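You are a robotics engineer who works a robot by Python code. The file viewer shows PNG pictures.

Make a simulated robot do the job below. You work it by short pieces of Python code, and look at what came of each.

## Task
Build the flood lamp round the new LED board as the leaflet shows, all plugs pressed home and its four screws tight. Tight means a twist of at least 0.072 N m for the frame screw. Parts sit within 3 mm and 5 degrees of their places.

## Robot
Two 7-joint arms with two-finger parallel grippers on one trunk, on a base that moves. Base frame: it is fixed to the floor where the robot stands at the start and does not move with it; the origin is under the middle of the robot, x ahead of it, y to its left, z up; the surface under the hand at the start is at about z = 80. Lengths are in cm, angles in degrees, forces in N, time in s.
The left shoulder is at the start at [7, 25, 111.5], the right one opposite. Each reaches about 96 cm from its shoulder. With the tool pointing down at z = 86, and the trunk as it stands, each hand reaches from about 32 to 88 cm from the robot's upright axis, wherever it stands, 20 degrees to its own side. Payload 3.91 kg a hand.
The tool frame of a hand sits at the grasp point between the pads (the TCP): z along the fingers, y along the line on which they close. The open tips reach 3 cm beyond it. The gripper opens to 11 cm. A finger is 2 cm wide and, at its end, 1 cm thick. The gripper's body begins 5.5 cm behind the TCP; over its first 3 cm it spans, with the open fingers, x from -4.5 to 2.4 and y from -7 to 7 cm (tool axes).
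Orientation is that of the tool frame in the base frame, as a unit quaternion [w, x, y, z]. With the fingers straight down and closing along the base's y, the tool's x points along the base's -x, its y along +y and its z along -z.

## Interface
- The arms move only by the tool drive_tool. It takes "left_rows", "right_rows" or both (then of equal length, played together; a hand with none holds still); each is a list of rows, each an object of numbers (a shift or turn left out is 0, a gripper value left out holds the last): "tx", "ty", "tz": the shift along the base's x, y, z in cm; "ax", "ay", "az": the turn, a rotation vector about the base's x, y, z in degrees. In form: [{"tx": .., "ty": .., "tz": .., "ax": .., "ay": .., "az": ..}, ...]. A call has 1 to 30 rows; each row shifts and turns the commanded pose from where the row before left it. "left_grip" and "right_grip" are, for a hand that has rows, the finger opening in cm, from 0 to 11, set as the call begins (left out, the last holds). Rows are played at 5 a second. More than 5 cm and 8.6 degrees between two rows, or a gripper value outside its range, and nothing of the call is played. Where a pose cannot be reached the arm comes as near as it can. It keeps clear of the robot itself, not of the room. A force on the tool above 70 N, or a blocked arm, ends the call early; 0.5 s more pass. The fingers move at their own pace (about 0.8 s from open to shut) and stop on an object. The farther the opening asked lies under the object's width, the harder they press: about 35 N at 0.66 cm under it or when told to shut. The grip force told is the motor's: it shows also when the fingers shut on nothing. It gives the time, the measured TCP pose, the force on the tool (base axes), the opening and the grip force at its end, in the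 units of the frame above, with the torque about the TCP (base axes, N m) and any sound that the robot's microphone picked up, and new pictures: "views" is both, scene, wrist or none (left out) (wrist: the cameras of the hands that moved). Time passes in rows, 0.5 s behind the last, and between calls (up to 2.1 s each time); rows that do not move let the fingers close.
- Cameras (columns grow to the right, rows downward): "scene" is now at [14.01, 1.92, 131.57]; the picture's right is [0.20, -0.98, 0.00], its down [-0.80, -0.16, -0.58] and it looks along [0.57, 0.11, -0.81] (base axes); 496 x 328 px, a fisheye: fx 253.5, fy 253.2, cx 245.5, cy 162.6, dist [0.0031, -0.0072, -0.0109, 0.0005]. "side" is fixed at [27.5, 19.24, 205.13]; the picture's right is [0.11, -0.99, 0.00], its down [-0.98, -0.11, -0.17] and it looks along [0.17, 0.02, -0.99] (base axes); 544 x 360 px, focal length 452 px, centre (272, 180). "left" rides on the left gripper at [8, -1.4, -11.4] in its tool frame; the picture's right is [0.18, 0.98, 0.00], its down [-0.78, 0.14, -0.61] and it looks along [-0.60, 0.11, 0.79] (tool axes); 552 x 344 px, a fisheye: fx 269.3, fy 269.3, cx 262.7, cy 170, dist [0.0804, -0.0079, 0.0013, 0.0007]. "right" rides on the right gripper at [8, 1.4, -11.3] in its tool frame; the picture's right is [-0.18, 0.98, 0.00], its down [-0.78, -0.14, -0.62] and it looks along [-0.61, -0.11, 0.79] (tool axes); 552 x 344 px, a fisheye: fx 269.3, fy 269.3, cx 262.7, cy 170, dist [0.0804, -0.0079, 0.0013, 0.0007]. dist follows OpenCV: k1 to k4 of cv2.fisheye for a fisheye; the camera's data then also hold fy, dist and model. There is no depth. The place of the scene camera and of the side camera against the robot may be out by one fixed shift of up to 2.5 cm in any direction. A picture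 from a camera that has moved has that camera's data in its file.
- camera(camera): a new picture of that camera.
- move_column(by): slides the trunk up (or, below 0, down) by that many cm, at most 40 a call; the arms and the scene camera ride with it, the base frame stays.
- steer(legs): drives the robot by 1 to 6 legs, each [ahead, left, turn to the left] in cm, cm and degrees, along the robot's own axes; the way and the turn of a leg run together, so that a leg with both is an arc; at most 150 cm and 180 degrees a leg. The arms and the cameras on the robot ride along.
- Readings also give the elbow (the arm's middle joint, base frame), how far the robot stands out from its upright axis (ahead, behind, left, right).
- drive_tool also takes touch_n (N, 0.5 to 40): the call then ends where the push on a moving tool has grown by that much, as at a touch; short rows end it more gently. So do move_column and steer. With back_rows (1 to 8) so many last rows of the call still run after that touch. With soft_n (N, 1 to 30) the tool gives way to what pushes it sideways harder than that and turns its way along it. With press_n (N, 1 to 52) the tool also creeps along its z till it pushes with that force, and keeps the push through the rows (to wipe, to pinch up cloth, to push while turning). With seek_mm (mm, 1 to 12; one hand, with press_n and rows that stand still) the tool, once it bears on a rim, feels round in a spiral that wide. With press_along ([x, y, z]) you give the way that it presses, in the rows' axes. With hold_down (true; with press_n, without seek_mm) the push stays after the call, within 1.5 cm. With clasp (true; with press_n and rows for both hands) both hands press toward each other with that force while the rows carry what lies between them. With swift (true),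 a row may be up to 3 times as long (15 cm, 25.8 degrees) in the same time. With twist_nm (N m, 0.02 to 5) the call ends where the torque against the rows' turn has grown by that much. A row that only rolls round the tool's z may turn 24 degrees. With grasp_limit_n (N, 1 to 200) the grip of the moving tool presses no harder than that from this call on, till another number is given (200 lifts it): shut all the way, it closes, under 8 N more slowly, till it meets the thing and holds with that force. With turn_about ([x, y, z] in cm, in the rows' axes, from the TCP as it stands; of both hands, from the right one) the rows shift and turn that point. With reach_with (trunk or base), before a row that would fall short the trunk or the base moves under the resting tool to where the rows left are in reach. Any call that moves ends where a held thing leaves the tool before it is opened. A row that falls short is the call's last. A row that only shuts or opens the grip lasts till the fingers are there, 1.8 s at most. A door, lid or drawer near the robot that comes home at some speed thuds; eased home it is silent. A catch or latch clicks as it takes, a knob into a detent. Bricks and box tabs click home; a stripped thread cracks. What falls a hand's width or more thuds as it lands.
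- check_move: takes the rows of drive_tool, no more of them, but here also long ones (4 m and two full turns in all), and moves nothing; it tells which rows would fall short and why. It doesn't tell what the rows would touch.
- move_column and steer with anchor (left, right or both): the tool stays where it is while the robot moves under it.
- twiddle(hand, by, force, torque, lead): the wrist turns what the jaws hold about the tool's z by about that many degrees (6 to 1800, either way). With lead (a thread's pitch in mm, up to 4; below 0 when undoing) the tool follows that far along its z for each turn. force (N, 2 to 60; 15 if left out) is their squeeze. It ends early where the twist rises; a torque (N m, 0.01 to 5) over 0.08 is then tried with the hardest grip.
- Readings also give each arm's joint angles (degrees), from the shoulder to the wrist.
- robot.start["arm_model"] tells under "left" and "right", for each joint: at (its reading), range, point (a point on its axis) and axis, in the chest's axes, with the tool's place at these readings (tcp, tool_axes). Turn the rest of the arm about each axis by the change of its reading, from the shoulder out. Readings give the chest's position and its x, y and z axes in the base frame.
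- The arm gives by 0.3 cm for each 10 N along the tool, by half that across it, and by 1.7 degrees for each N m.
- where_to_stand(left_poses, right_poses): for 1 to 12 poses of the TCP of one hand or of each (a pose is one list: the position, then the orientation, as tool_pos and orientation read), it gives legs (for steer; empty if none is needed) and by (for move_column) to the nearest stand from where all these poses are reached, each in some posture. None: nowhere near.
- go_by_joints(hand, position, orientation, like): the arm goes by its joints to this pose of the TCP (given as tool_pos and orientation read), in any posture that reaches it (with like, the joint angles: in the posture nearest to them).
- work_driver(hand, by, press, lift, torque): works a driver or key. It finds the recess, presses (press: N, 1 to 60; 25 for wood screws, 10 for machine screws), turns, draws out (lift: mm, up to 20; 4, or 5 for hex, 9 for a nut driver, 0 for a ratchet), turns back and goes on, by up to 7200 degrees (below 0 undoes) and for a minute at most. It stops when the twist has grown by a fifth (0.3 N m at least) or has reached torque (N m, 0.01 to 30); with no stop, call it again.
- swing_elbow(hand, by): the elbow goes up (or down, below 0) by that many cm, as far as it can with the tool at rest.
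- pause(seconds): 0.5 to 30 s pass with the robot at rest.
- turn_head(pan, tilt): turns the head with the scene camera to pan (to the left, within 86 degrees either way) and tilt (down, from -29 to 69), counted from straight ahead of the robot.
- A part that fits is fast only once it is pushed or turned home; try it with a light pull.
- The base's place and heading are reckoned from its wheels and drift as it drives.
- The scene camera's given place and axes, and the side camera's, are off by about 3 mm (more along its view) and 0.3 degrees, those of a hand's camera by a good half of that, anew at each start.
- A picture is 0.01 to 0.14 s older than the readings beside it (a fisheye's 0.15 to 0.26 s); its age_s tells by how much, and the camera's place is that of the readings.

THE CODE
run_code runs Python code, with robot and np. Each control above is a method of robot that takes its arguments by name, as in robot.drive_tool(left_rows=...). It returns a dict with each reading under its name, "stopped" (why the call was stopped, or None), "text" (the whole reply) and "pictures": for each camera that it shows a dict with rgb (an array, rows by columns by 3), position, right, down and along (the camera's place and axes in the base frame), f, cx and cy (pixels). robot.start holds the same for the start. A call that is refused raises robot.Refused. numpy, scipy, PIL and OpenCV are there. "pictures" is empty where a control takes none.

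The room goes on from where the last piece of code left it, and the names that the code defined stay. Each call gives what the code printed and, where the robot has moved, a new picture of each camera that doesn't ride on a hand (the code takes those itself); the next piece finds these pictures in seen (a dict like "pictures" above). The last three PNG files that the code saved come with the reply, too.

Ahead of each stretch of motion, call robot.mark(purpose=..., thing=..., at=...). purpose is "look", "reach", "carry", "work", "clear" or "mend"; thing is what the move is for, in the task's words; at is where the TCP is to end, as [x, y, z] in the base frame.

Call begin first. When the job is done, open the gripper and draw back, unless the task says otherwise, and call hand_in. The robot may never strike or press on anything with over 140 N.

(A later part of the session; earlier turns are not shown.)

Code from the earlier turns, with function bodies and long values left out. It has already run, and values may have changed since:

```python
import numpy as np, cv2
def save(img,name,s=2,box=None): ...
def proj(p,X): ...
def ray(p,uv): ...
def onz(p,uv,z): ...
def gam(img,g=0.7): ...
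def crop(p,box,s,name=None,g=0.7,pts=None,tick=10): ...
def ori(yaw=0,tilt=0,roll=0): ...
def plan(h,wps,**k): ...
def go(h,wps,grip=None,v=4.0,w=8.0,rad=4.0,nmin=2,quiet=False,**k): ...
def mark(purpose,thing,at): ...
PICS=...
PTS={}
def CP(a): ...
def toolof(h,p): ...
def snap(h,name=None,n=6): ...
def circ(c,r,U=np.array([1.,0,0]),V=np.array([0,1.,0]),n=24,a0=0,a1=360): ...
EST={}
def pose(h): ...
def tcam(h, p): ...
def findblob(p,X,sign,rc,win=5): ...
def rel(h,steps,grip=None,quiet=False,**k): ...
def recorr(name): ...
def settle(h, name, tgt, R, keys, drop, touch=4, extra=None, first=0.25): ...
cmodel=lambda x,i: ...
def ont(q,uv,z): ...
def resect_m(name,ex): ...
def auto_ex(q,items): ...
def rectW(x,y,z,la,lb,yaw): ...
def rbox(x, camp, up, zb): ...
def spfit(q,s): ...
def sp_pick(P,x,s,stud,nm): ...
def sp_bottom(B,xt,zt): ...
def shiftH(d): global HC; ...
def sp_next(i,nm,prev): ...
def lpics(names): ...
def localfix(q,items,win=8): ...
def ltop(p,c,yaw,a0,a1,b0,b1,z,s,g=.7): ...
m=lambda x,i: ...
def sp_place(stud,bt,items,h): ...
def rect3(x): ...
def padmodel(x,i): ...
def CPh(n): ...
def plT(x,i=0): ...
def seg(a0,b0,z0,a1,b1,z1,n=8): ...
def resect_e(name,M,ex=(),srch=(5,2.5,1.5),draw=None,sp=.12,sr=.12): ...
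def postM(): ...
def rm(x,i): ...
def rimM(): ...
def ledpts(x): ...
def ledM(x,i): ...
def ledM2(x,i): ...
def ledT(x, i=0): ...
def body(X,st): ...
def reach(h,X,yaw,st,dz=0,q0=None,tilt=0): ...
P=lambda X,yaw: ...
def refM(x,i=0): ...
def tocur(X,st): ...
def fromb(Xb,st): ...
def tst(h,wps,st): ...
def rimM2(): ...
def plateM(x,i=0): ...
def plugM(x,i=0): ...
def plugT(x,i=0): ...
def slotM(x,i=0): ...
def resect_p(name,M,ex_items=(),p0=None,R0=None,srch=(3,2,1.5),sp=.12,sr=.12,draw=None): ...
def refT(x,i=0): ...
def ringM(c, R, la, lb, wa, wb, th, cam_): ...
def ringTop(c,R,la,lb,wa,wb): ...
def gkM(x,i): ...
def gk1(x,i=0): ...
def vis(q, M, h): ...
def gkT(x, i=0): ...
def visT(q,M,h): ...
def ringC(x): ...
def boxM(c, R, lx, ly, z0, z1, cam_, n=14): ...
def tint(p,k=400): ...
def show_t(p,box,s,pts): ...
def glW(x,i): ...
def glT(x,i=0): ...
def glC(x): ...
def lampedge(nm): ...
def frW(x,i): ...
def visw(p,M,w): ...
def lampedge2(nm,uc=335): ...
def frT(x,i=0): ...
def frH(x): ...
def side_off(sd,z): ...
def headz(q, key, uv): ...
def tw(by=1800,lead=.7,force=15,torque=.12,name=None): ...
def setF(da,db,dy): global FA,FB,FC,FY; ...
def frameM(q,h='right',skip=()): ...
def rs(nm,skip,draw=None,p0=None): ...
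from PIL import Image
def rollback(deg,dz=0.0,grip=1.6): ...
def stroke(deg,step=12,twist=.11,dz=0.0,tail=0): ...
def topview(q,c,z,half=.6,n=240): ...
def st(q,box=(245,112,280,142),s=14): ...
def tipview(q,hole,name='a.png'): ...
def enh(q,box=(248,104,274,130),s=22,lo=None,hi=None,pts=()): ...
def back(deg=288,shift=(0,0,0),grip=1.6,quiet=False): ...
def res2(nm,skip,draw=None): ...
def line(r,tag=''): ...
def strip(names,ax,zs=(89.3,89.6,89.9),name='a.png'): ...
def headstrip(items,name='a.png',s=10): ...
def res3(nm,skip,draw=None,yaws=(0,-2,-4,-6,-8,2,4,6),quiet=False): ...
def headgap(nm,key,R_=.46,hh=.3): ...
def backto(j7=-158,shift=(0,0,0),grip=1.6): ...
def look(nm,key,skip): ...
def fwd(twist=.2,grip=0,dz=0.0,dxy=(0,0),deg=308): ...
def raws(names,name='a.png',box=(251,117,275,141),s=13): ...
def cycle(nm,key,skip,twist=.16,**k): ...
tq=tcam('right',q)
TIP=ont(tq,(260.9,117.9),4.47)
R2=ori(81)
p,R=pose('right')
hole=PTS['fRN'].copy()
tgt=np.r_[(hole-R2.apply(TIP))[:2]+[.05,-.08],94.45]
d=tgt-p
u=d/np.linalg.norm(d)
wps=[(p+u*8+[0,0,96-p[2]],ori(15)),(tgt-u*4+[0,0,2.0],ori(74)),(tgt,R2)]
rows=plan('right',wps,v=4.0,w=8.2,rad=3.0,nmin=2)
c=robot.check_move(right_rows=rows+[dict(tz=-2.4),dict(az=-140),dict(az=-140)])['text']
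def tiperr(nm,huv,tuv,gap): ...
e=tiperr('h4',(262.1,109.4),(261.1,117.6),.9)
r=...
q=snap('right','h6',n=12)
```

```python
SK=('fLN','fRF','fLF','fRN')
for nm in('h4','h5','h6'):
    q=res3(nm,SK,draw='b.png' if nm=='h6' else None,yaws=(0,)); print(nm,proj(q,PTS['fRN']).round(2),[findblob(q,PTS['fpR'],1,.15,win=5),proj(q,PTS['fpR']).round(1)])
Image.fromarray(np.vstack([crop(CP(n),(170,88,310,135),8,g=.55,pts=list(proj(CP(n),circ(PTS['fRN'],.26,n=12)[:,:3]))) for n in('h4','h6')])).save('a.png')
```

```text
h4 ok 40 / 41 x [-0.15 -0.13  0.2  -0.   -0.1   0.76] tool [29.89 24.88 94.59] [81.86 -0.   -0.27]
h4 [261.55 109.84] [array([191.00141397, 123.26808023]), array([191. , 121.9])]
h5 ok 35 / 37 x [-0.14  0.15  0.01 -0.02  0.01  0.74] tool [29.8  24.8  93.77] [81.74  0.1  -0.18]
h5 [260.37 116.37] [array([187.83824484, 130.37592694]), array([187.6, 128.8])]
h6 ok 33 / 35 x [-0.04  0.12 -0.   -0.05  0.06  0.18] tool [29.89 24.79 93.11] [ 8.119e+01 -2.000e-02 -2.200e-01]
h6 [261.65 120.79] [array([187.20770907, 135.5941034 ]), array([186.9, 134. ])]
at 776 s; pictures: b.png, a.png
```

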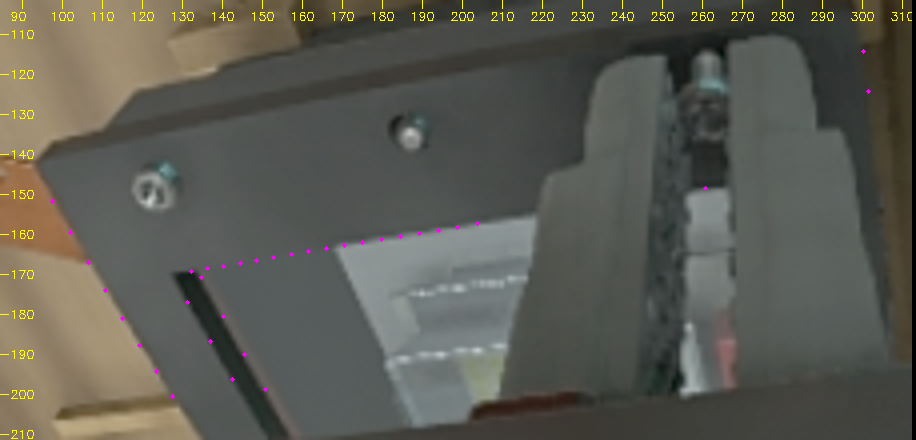

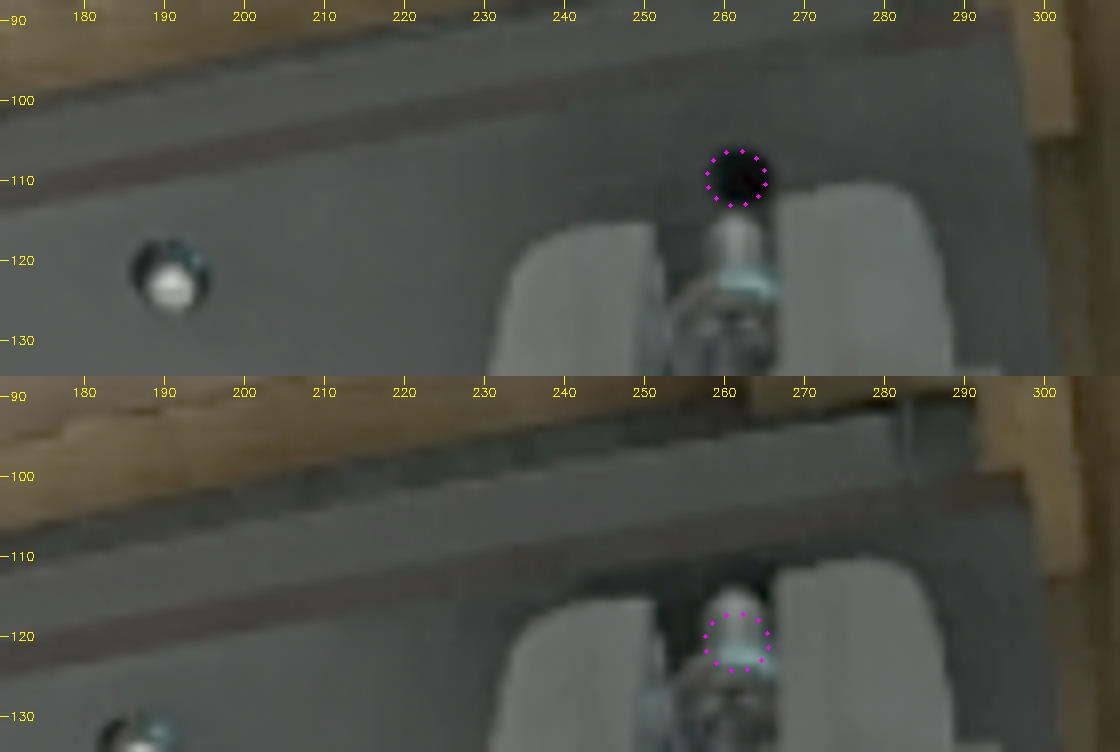

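```python
r=rel('right',[(0,.05,.12),(-.01,.16,0),(0,0,0)],quiet=True); line(r)
snap('right',n=2); snap('right','h7',n=20); q=res3('h7',SK,yaws=(0,)); print(proj(q,PTS['fRN'])+[.55,-.44],findblob(q,PTS['fpR'],1,.15,win=5))
Image.fromarray(np.hstack([enh(CP('h6')),enh(q)])).save('a.png')
```

```text
t 776.9 [29.84, 24.69, 93.21] yaw 80.92 F [0.2, -0.9, -0.1] M [0.0, -0.03, -0.01] w 0.78 J7 -125.1 elb 113.47 None None
h7 ok 31 / 34 x [-0.04  0.    0.07  0.   -0.04  0.62] tool [29.84 24.77 93.27] [ 8.167e+01  6.000e-02 -3.000e-01]
[261.65202118 119.63193913] [187.0389115  134.26434931]
at 777 s; pictures: scene, side, a.png
```

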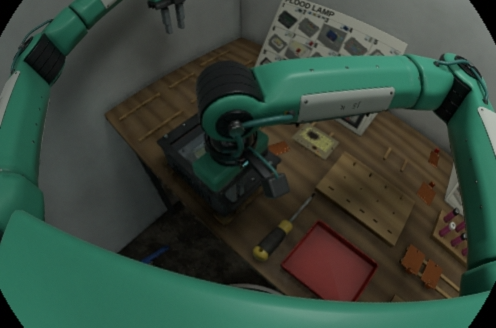

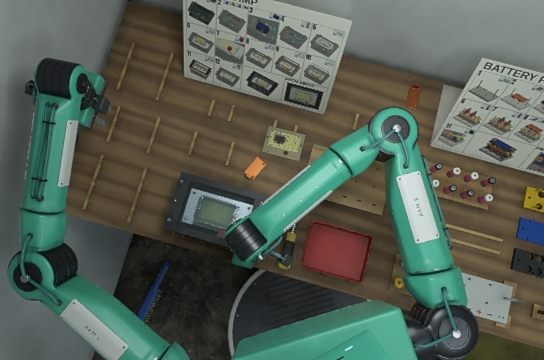

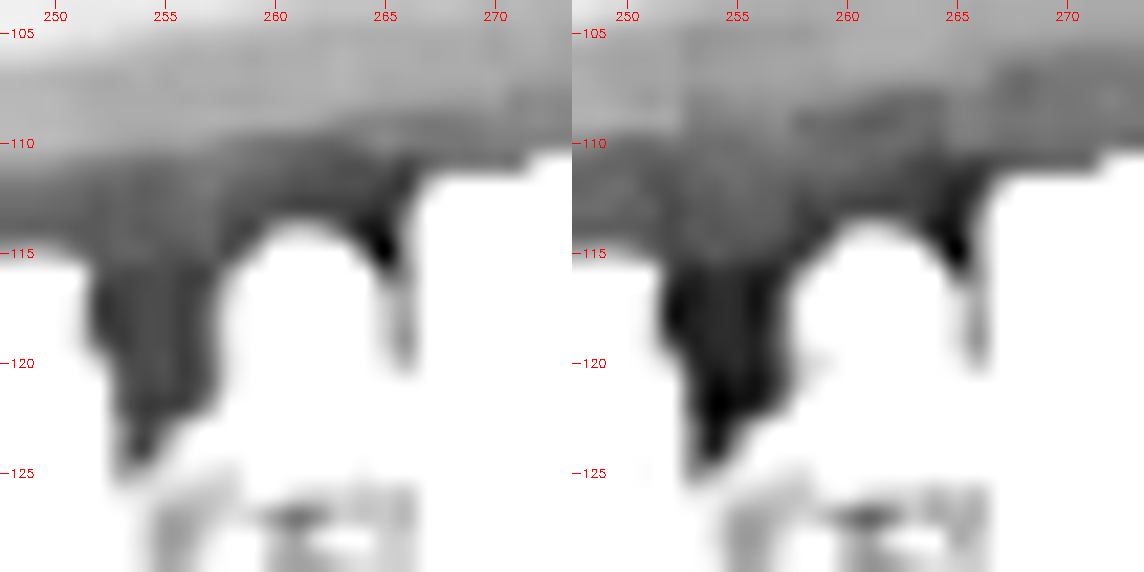

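```python
r=rel('right',[(0,.19,0),(0,0,0)],quiet=True); line(r)
snap('right',n=2); snap('right','h8',n=20); q=res3('h8',SK,yaws=(0,)); print(proj(q,PTS['fRN'])+[.55,-.44],findblob(q,PTS['fpR'],1,.15,win=5))
Image.fromarray(np.hstack([enh(CP('h7')),enh(q)])).save('a.png')
```

```text
t 777.4 [29.95, 24.86, 93.15] yaw 80.92 F [0.1, 1.4, 0.2] M [0.01, -0.02, 0.0] w 0.78 J7 -125.3 elb 113.47 None None
h8 ok 34 / 37 x [-0.2  -0.07 -0.01 -0.04  0.04  0.74] tool [29.72 24.84 93.29] [81.77  0.1  -0.3 ]
[259.62550668 119.08441315] [185.23126498 133.38560387]
at 777 s; pictures: scene, side, a.png
```

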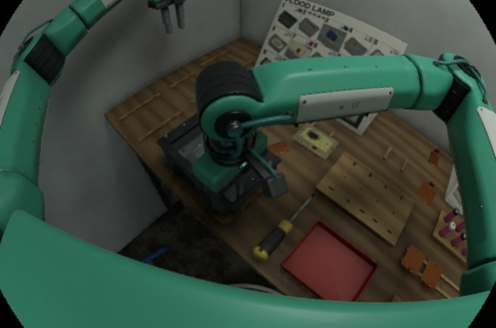

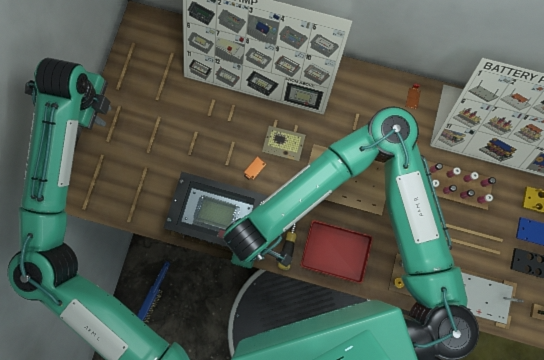

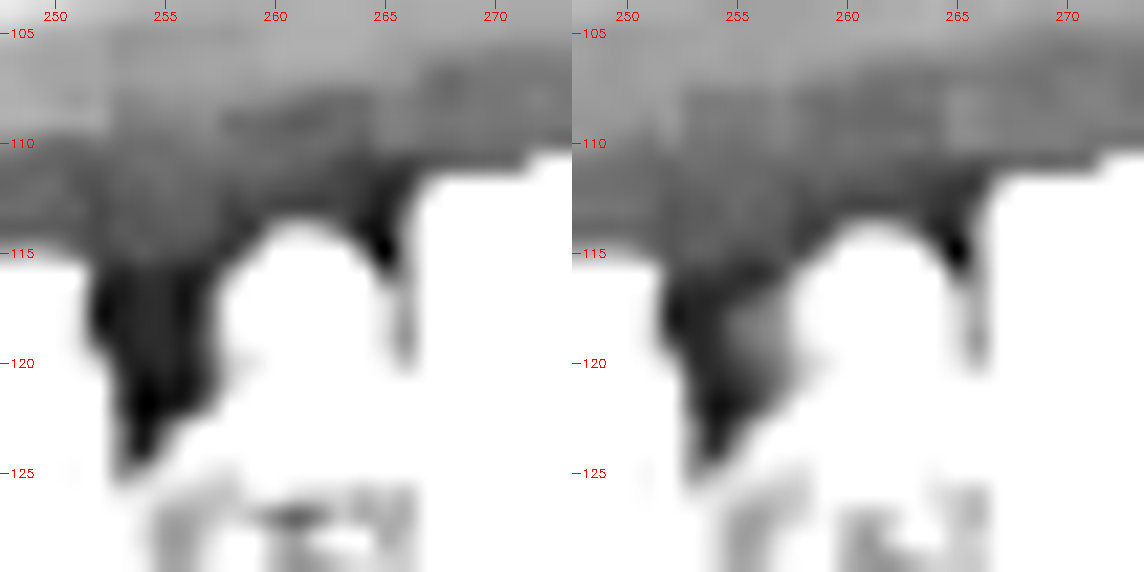

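```python
r=rel('right',[(.12,.18,0),(0,0,0)],quiet=True); line(r)
snap('right',n=2); snap('right','h9',n=20); q=res3('h9',SK,yaws=(0,)); print(proj(q,PTS['fRN'])+[.55,-.44],findblob(q,PTS['fpR'],1,.15,win=5))
Image.fromarray(np.hstack([enh(CP('h8')),enh(q)])).save('a.png')
```

```text
t 777.9 [30.04, 25.13, 93.19] yaw 80.92 F [-0.1, 0.0, -0.4] M [0.0, -0.02, 0.01] w 0.78 J7 -125.6 elb 113.62 None None
h9 ok 38 / 39 x [ 0.06  0.1  -0.2  -0.05  0.05  0.92] tool [30.2  25.2  92.93] [81.95 -0.11 -0.16]
[264.7418757  114.97680556] [185.22141927 130.69880822]
at 778 s; pictures: scene, side, a.png
```

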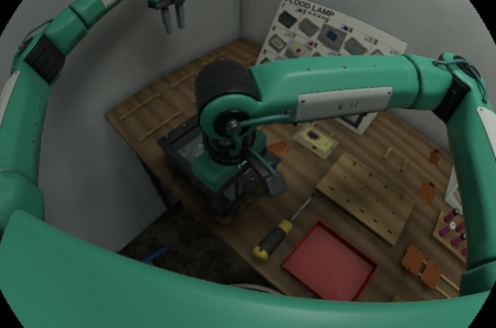

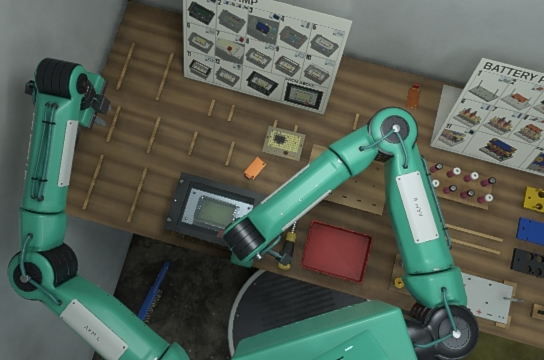

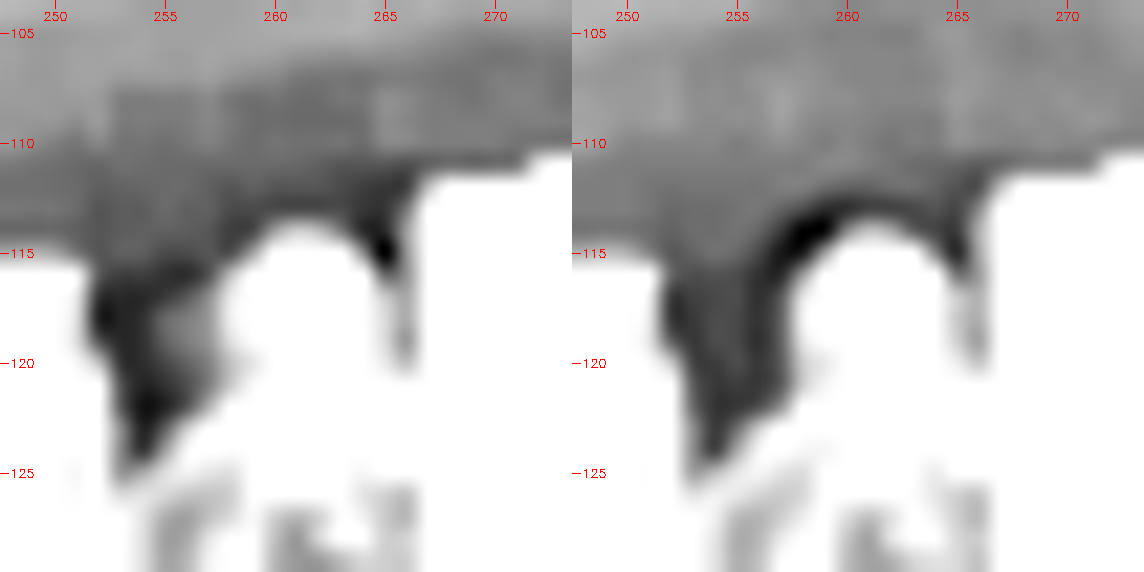

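```python
EST.pop('right',None)
r=rel('right',[(0.08,0,-.05)]+[(0,0,-.16)]*8,touch_n=3.5,quiet=True); line(r)
if r['right_tool_pos'][2]<92.75:
    mark('work','fourth frame screw',np.r_[PTS['fRN'][:2],91.95])
    r=rel('right',[(0,0,0,0,0,-10)]+[(0,0,0,0,0,-16)]*16+[(0,0,0,0,0,-10)],press_n=4,quiet=True); line(r)
snap('right',n=2); q=snap('right','i0',n=12)
crop(q,(240,105,285,145),14,name='a.png',g=.55,pts=[(261.4,131)])
```

```text
t 779.2 [30.13, 25.04, 92.96] yaw 80.92 F [-0.1, -0.5, 0.4] M [0.0, 0.0, -0.03] w 0.78 J7 -125.7 elb 113.45 stopped in row 4 (right hand): the force on the tool changed by as much as was asked; the commanded pose now lies on the row's line, as far along as the tool got None
at 779 s; pictures: scene, side, a.png
```

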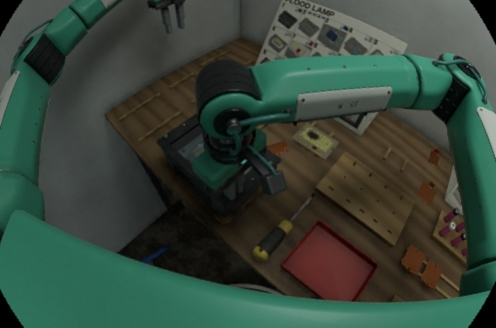

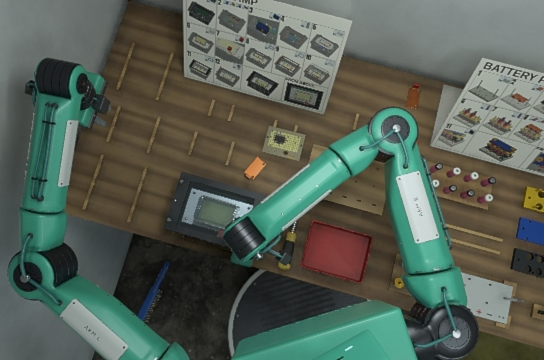

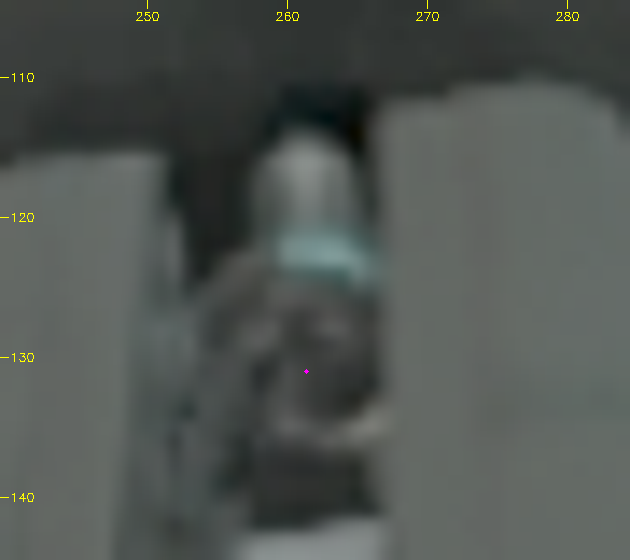

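```python
r=rel('right',[(-.04,-.14,0)],quiet=True); line(r)
r=rel('right',[(0,0,0)]*2,press_n=6,seek_mm=3,quiet=True); line(r); print([l for l in r['text'].split('\n') if 'went' in l])
snap('right',n=2); q=snap('right','i1',n=12)
crop(q,(240,105,285,145),14,name='a.png',g=.55,pts=[(261.4,131)])
```

```text
t 779.8 [30.16, 24.93, 93.07] yaw 80.92 F [0.4, 0.0, -0.2] M [-0.02, 0.02, 0.03] w 0.78 J7 -125.5 elb 113.22 None None
 t 787.5 [30.18, 25.04, 91.94] yaw 81.24 F [-1.3, 1.5, -0.9] M [0.07, 0.09, -0.03] w 0.78 J7 -126.2 elb 112.58 stopped in row 2 (right hand): it sank and bears again, or is held from two sides; the commanded pose is now the measured one None
['the right tool went since the first touch: [0.02, 0.0, -0.29]']
at 788 s; pictures: scene, side, a.png
```

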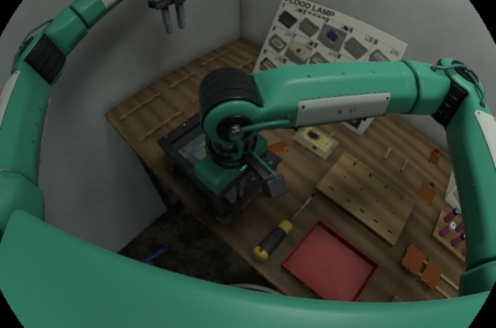

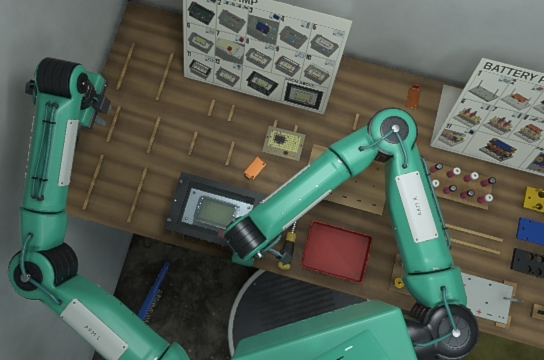

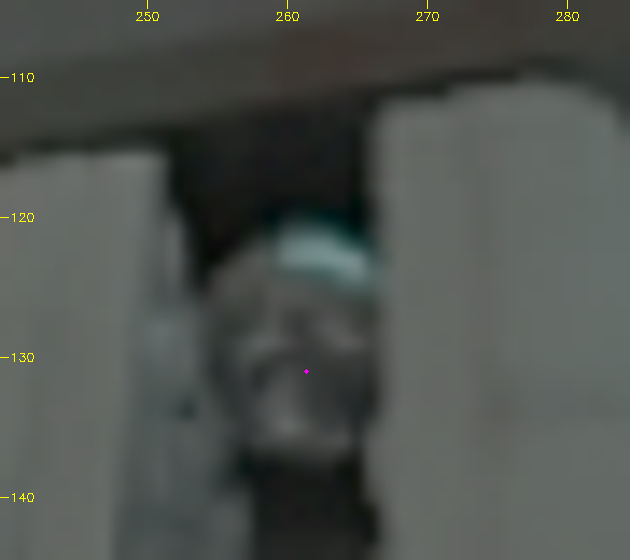

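```python
mark('work','fourth frame screw',np.r_[PTS['fRN'][:2],91.8])
r=rel('right',[(-.03,.03,-.04,0,0,-10)]+[(0,0,-.06/16,0,0,-16)]*16+[(0,0,0,0,0,-10)],twist_nm=.16,quiet=True); line(r)
if not r['stopped']:
    r=backto(-158); line(r,'back'); q=look('i2','fRN',SK); names=['i2']
    headstrip([('i2','fRN')],s=16)
```

```text
t 791.6 [29.89, 24.88, 91.83] yaw 164.94 F [-3.0, -1.4, -0.3] M [-0.02, 0.09, 0.01] w 0.78 J7 150.4 elb 113.98 None None
back t 795.7 [30.02, 24.97, 91.81] yaw 113.67 F [-0.4, -0.8, -0.3] M [-0.01, -0.01, 0.0] w 1.59 J7 -158.3 elb 111.96 None None
i2 ok 65 / 68 x [-0.19  0.    0.11 -0.02  0.02  0.46] tool [29.82 25.01 92.11] [ 1.1419e+02 -1.0000e-01  2.5000e-01]
   gap [0.85 0.43 0.24]
at 796 s; pictures: scene, side, a.png
```

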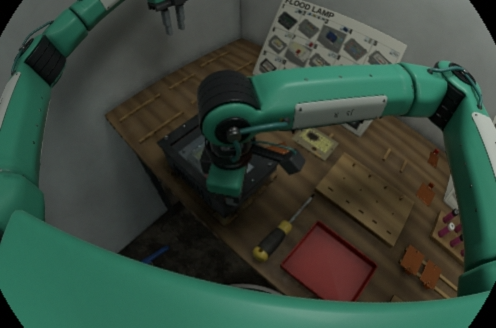

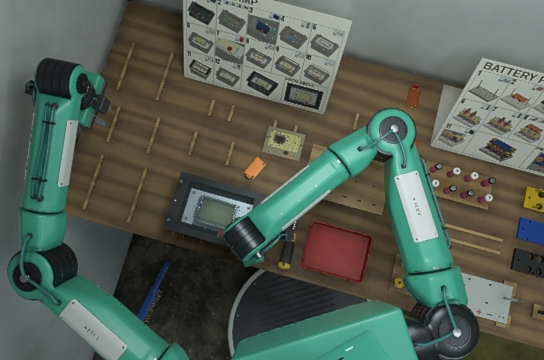

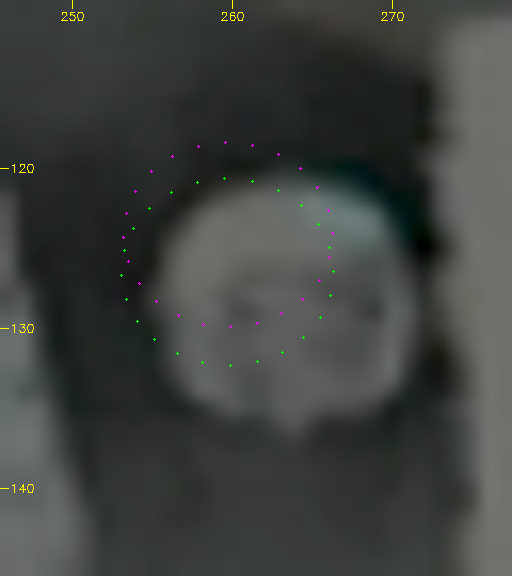

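```python
r=rel('right',[(-.09,-.04,0),(0,0,0)],grip=.3,quiet=True); line(r)
r=rel('right',[(0,0,0,0,0,-10)]+[(0,0,0,0,0,-18)]*16+[(0,0,0,0,0,-10)],press_n=3,quiet=True); line(r)
r=backto(-158,shift=(0,0,.08)); line(r,'back'); q=look('i3','fRN',SK); names.append('i3')
headstrip([(n,'fRN') for n in names],s=14)
```

```text
t 796.7 [29.99, 24.95, 91.78] yaw 113.57 F [0.0, -1.7, -0.2] M [-0.02, -0.05, -0.02] w 0.79 J7 -158.3 elb 111.96 None None
 t 800.8 [30.01, 25.06, 91.81] yaw 165.41 F [-1.8, -0.2, 2.6] M [0.04, 0.04, 0.01] w 0.79 J7 149.9 elb 111.17 None None
back t 804.6 [29.96, 25.02, 92.04] yaw 113.41 F [-0.3, -0.7, 0.3] M [0.03, 0.02, 0.01] w 1.6 J7 -158.3 elb 111.38 None None
i3 ok 67 / 69 x [-0.39 -0.17  0.1   0.   -0.03 -0.22] tool [29.64 24.97 92.14] [113.3   -0.26   0.36]
   gap [0.851 0.39  0.18 ]
at 805 s; pictures: scene, side, a.png
```

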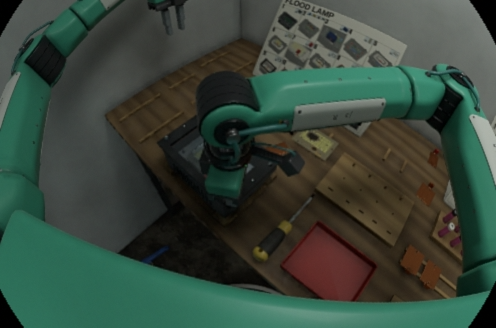

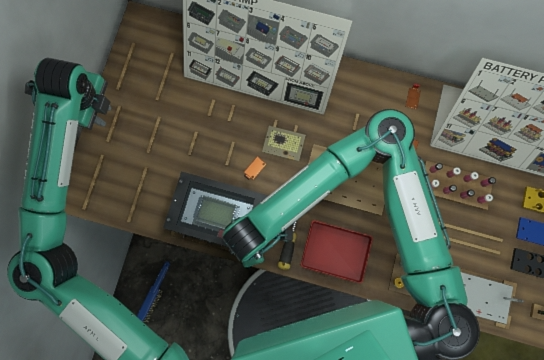

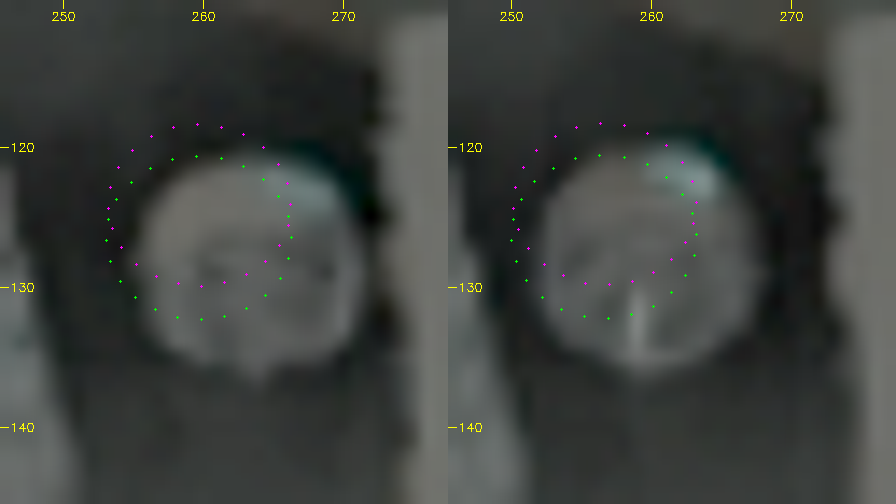

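```python
for i in range(4):
    r=fwd(twist=.16,grip=0,dz=(-.08,-.06,-.04,0)[i],dxy=((.03,.02) if i==0 else (0,0))); line(r,'fwd')
    if r['stopped']: break
    r=backto(); line(r,'back'); nm='i%d'%(4+i); look(nm,'fRN',SK); names.append(nm)
raws(names[-4:],box=(249,115,273,139))
headstrip([(n,'fRN') for n in names[-5:]],name='b.png',s=8)
```

```text
fwd t 808.8 [29.88, 25.01, 91.78] yaw 165.41 F [-3.2, -0.6, 2.3] M [0.01, 0.09, -0.01] w 0.76 J7 149.8 elb 110.66 None None
back t 813.1 [30.08, 25.0, 91.9] yaw 113.67 F [-0.3, -0.4, 1.9] M [-0.02, -0.02, -0.02] w 1.56 J7 -158.4 elb 111.26 None None
i4 ok 66 / 68 x [-0.4  -0.05  0.22 -0.02  0.02 -0.04] tool [29.74 24.92 92.15] [113.53  -0.21   0.48]
   gap [0.839 0.38  0.22 ]
fwd t 817.2 [30.01, 24.91, 91.85] yaw 165.3 F [-0.7, 0.9, 3.7] M [0.03, 0.02, 0.03] w 0.78 J7 150.1 elb 110.49 None None
back t 820.9 [30.21, 24.94, 91.85] yaw 113.26 F [1.5, -3.1, 3.9] M [-0.02, -0.13, -0.04] w 1.56 J7 -158.1 elb 111.77 None None
i5 ok 65 / 67 x [-0.35 -0.14  0.18 -0.04 -0.02 -1.7 ] tool [29.74 24.85 92.13] [111.6   -0.36   0.25]
   gap [0.848 0.28  0.24 ]
fwd t 823.5 [30.2, 24.97, 91.84] yaw 41.33 F [-0.4, -0.2, 0.3] M [-0.02, -0.02, 0.03] w 0.78 J7 -86.1 elb 111.21 stopped in row 7 (right hand): the torque grew by the amount asked; the commanded pose is now the measured one None
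at 824 s; pictures: scene, side, a.png, b.png
```

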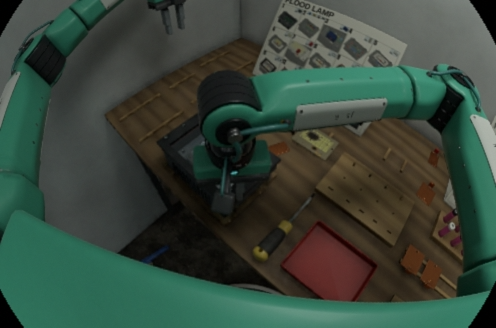

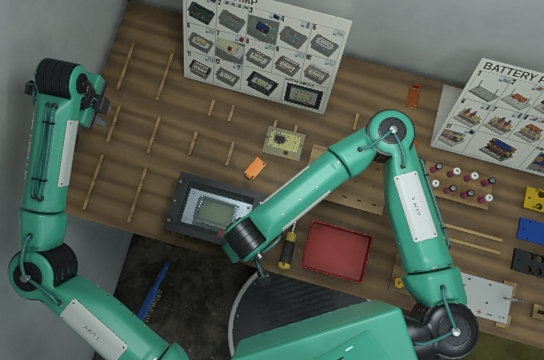

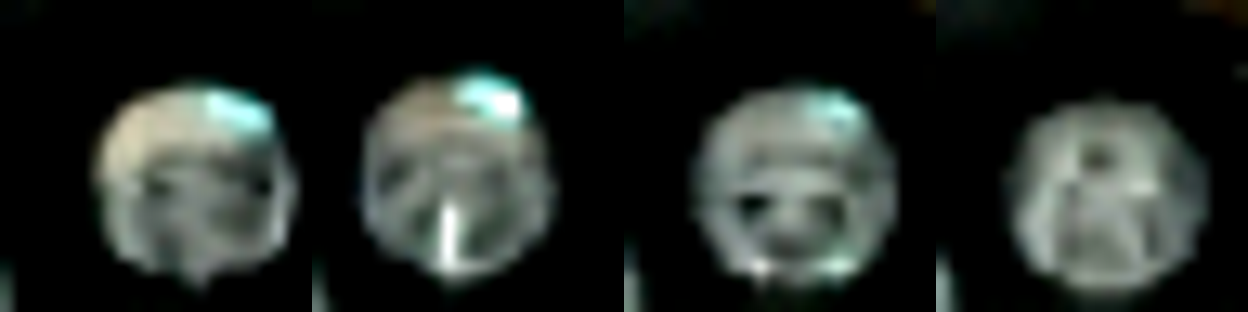

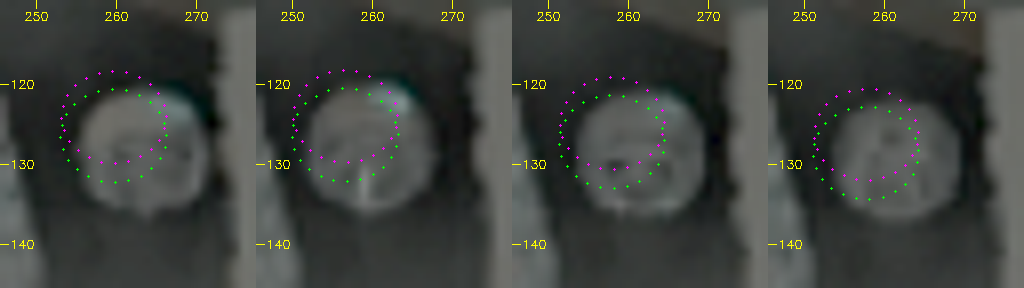

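```python
r=rel('right',[(-.06,0,.05,0,0,-10),(0,0,0,0,0,-18)]+[(0,0,0,0,0,-21.3)]*9+[(0,0,0,0,0,-16)],twist_nm=.16,quiet=True); line(r,'fwd')
if not r['stopped']:
    r=backto(); line(r,'back'); look('i6','fRN',SK); names.append('i6')
    r=cycle('i7','fRN',SK)
    if not r['stopped']: r=cycle('i8','fRN',SK)
raws(names[-4:],box=(249,115,273,139))
```

```text
fwd t 826.3 [30.04, 24.97, 91.91] yaw 165.41 F [-0.8, 1.8, -1.5] M [0.08, -0.05, -0.01] w 0.77 J7 149.9 elb 110.67 None None
back t 830.1 [30.02, 24.98, 91.89] yaw 113.41 F [-0.3, -0.2, -0.7] M [-0.03, 0.0, 0.02] w 1.56 J7 -158.2 elb 111.08 None None
i6 ok 66 / 69 x [-0.36 -0.22  0.24  0.03 -0.08 -2.14] tool [29.72 24.86 92.22] [ 1.1142e+02 -1.0000e-01  3.3000e-01]
   gap [0.817 0.31  0.26 ]
fwd t 836.3 [30.03, 24.91, 91.97] yaw 165.3 F [-1.5, -0.6, 1.9] M [0.03, 0.04, 0.01] w 0.76 J7 150.1 elb 110.38 None None
back t 840.1 [30.03, 24.87, 91.93] yaw 113.57 F [0.1, -0.3, -0.8] M [0.02, 0.02, 0.0] w 1.54 J7 -158.4 elb 111.32 None None
i7 ok 67 / 69 x [-0.4  -0.16  0.25 -0.05  0.02 -0.6 ] tool [29.7  24.86 92.18] [ 1.1299e+02 -1.0000e-01  4.0000e-01]
   gap [0.835 0.3   0.26 ]
fwd t 846.6 [29.9, 24.9, 91.94] yaw 165.41 F [-1.2, 1.3, 2.5] M [0.05, 0.01, 0.03] w 0.76 J7 149.9 elb 110.61 None None
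back t 850.5 [29.9, 24.88, 91.94] yaw 113.16 F [-0.2, -0.9, -1.3] M [-0.03, -0.01, -0.05] w 1.61 J7 -157.8 elb 111.74 None None
i8 ok 66 / 68 x [-0.28 -0.04  0.08 -0.09  0.08 -0.07] tool [29.68 24.91 92.08] [ 1.1329e+02 -7.0000e-02  1.0000e-01]
   gap [0.826 0.2   0.2  ]
at 850 s; pictures: scene, side, a.png
```

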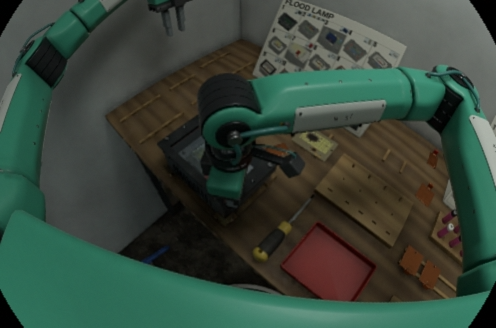

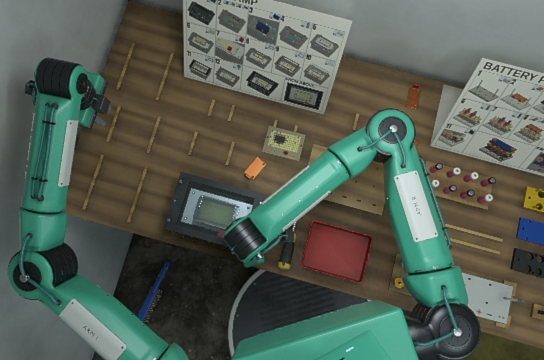

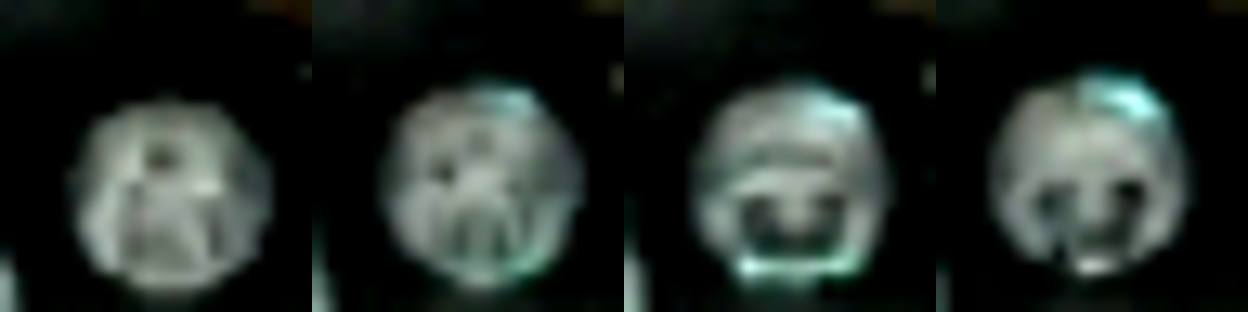

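```python
DR=np.array([[25,15.5,81.4],[35,14.3,81.2],[45,13,80.4]])
for nm,(p_,h_) in PICS.items():
    if h_ not in('left','right'): continue
    q=CP(nm); uv=proj(q,DR); d=np.linalg.norm(DR[1]-q['position'])
    if (uv[:,0]>5).all() and (uv[:,0]<545).all() and (uv[:,1]>0).all() and (uv[:,1]<175).all() and d<45: print(nm,h_,d.round(1),uv.round(0).tolist(),q['position'].round(1))
for nm in('c0','c2','c3','c4','i8','i1','SC6','SC7','SC8','SC9','SC10','SC11','SC12','SC13','SC14','SC15'): print(nm,proj(CP(nm),DR).round(0).tolist())
save(gam(CP('i8')['rgb'],.7),'a.png',s=2.2)
```

```text
T1 left 32.2 [[42.0, 26.0], [118.0, 23.0], [213.0, 27.0]] [ 49.9  17.2 109.5]
D1 left 22.9 [[9.0, 53.0], [107.0, 50.0], [238.0, 58.0]] [ 46.6  18.3 100.6]
c5 right 27.2 [[81.0, 43.0], [160.0, 114.0], [232.0, 172.0]] [ 34.9  29.5 103.7]
c7 right 28.8 [[123.0, 154.0], [213.0, 163.0], [305.0, 170.0]] [ 40.5  31.8 103.4]
c0 [[413.0, 148.0], [380.0, 65.0], [322.0, -44.0]]
c2 [[408.0, -70.0], [279.0, -47.0], [157.0, -3.0]]
c3 [[341.0, -118.0], [228.0, -41.0], [141.0, 41.0]]
c4 [[336.0, -119.0], [225.0, -39.0], [140.0, 45.0]]
i8 [[351.0, -11.0], [224.0, -60.0], [105.0, -85.0]]
i1 [[286.0, -48.0], [156.0, -13.0], [63.0, 28.0]]
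SC6 [[164.0, 181.0], [245.0, 165.0], [333.0, 146.0]]
SC7 [[164.0, 189.0], [247.0, 172.0], [339.0, 151.0]]
SC8 [[279.0, 218.0], [327.0, 158.0], [385.0, 75.0]]
SC9 [[319.0, 210.0], [349.0, 140.0], [385.0, 38.0]]
SC10 [[88.0, -13.0], [148.0, 86.0], [202.0, 164.0]]
SC11 [[85.0, -15.0], [146.0, 85.0], [201.0, 164.0]]
SC12 [[86.0, -13.0], [147.0, 86.0], [202.0, 164.0]]
SC13 [[196.0, 210.0], [271.0, 178.0], [358.0, 136.0]]
SC14 [[412.0, 147.0], [379.0, 65.0], [320.0, -43.0]]
SC15 [[412.0, 148.0], [379.0, 66.0], [321.0, -42.0]]
at 850 s; pictures: a.png
```

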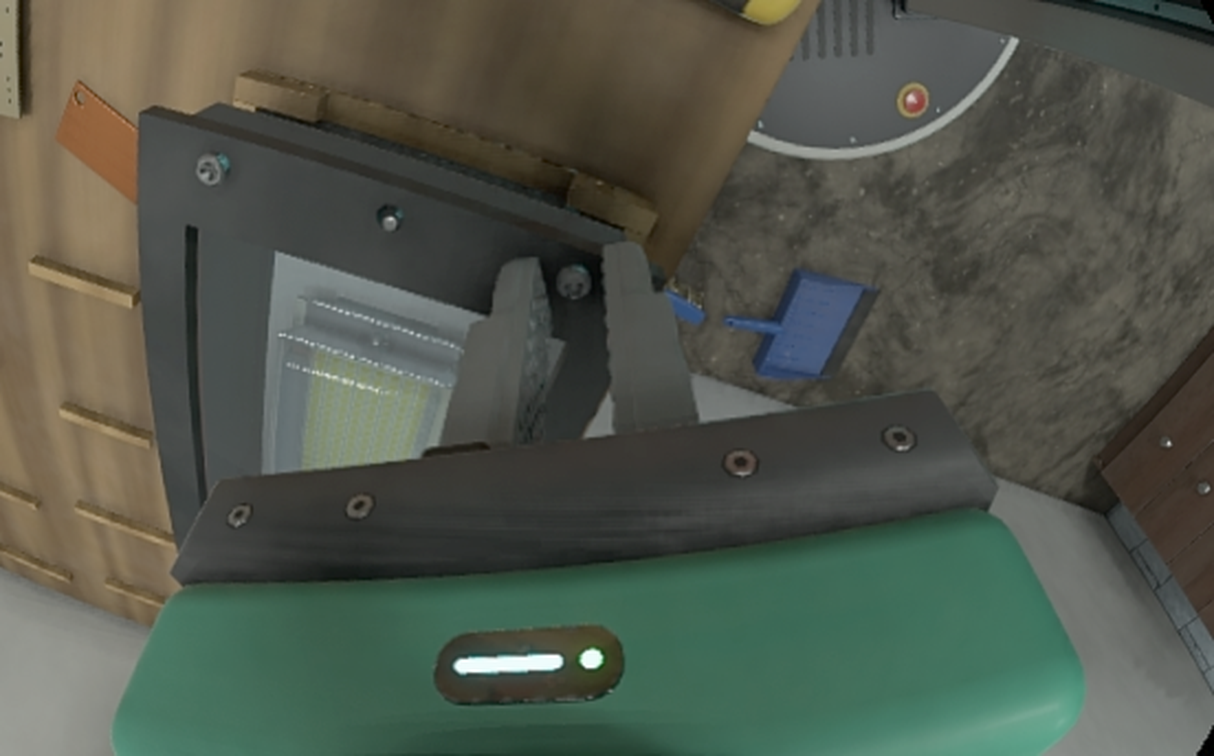

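```python
crop(CP('c0'),(330,0,450,175),6,name='a.png',g=.65)
crop(CP('D1'),(0,20,260,90),5,name='b.png',g=.65)
crop(CP('T1'),(25,0,225,50),6,name='c.png',g=.65)
```

```text
at 850 s; pictures: a.png, b.png, c.png
```

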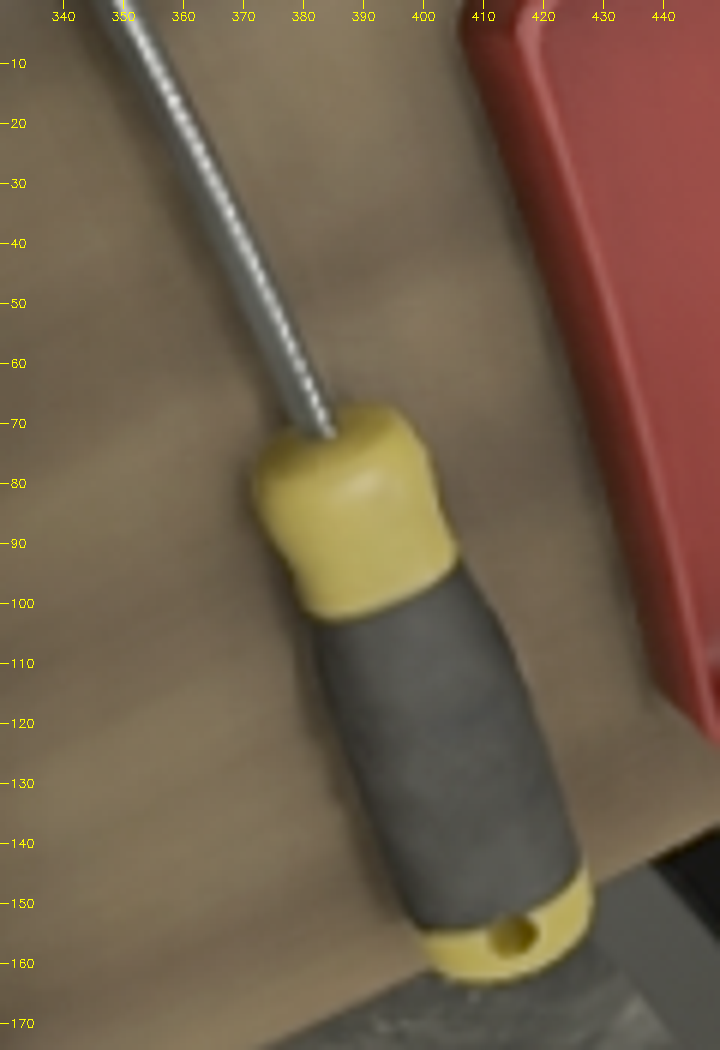

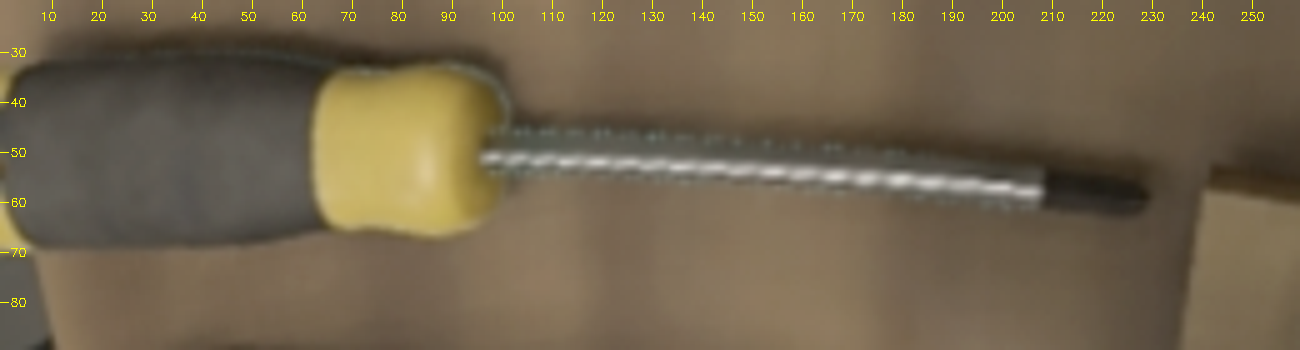

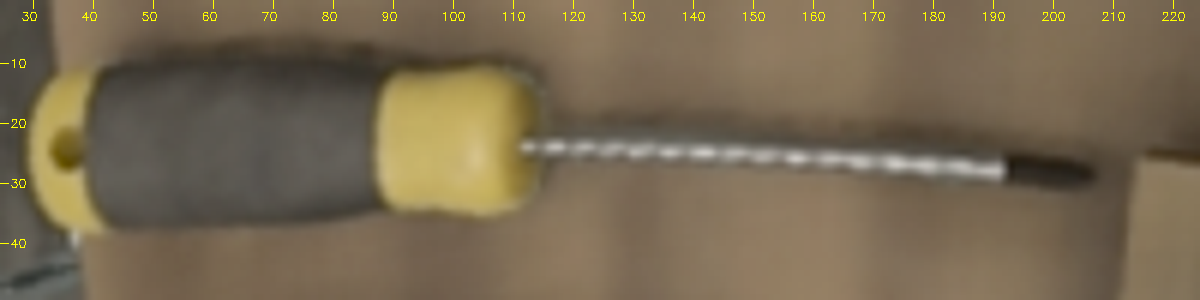

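```python
a=crop(CP('h4'),(70,0,150,35),12,g=.65); Image.fromarray(a).save('a.png')
crop(CP('c5'),(55,20,240,180),6,name='b.png',g=.65)
def tr(items):
    A=np.zeros((3,3)); b=np.zeros(3); L=[]
    for nm,uv in items:
        q=CP(nm); d=ray(q,np.array(uv,float)); d/=np.linalg.norm(d); P=np.eye(3)-np.outer(d,d); A+=P; b+=P@q['position']; L.append((q,uv))
    X=np.linalg.solve(A,b); return X.round(2),[(proj(q,X)-uv).round(1).tolist() for q,uv in L]
print('tip',tr([('D1',(229.5,58.6)),('T1',(207.2,28.4)),('h4',(83.0,20.5))]))
print('root',tr([('c0',(382,72.5)),('D1',(96,49.5)),('T1',(111.5,23.3))]))
print('hole',tr([('c0',(414.8,155.3)),('T1',(35.8,24.3))]))
for nm,uv in(('c0',(372,80)),('c0',(401,77)),('c0',(382,104)),('c0',(406,93)),('c0',(390,130)),('c0',(420,120)),('c0',(399,154)),('c0',(428,145)),('c0',(414,163)),('T1',(29.5,24)),('T1',(87.5,22))): print(nm,uv,onz(CP(nm),np.array(uv,float),81.5).round(2))
```

```text
tip (array([44.43, 13.05, 80.76]), [[0.8, 0.2], [-0.5, -1.0], [-0.4, -0.8]])
root (array([34.35, 14.48, 81.49]), [[1.4, 0.3], [1.2, 0.2], [-0.1, -1.2]])
hole (array([25.5 , 15.9 , 82.95]), [[0.1, -0.3], [-0.2, -0.1]])
c0 (372, 80) [34.43 15.68 81.5 ]
c0 (401, 77) [33.   13.31 81.5 ]
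c0 (382, 104) [31.81 16.06 81.5 ]
c0 (406, 93) [31.3  13.61 81.5 ]
c0 (390, 130) [28.79 16.69 81.5 ]
c0 (420, 120) [27.73 13.59 81.5 ]
c0 (399, 154) [25.45 17.16 81.5 ]
c0 (428, 145) [24.25 13.97 81.5 ]
c0 (414, 163) [23.09 16.23 81.5 ]
T1 (29.5, 24) [23.23 16.02 81.5 ]
T1 (87.5, 22) [31.44 14.89 81.5 ]
at 850 s; pictures: a.png, b.png
```

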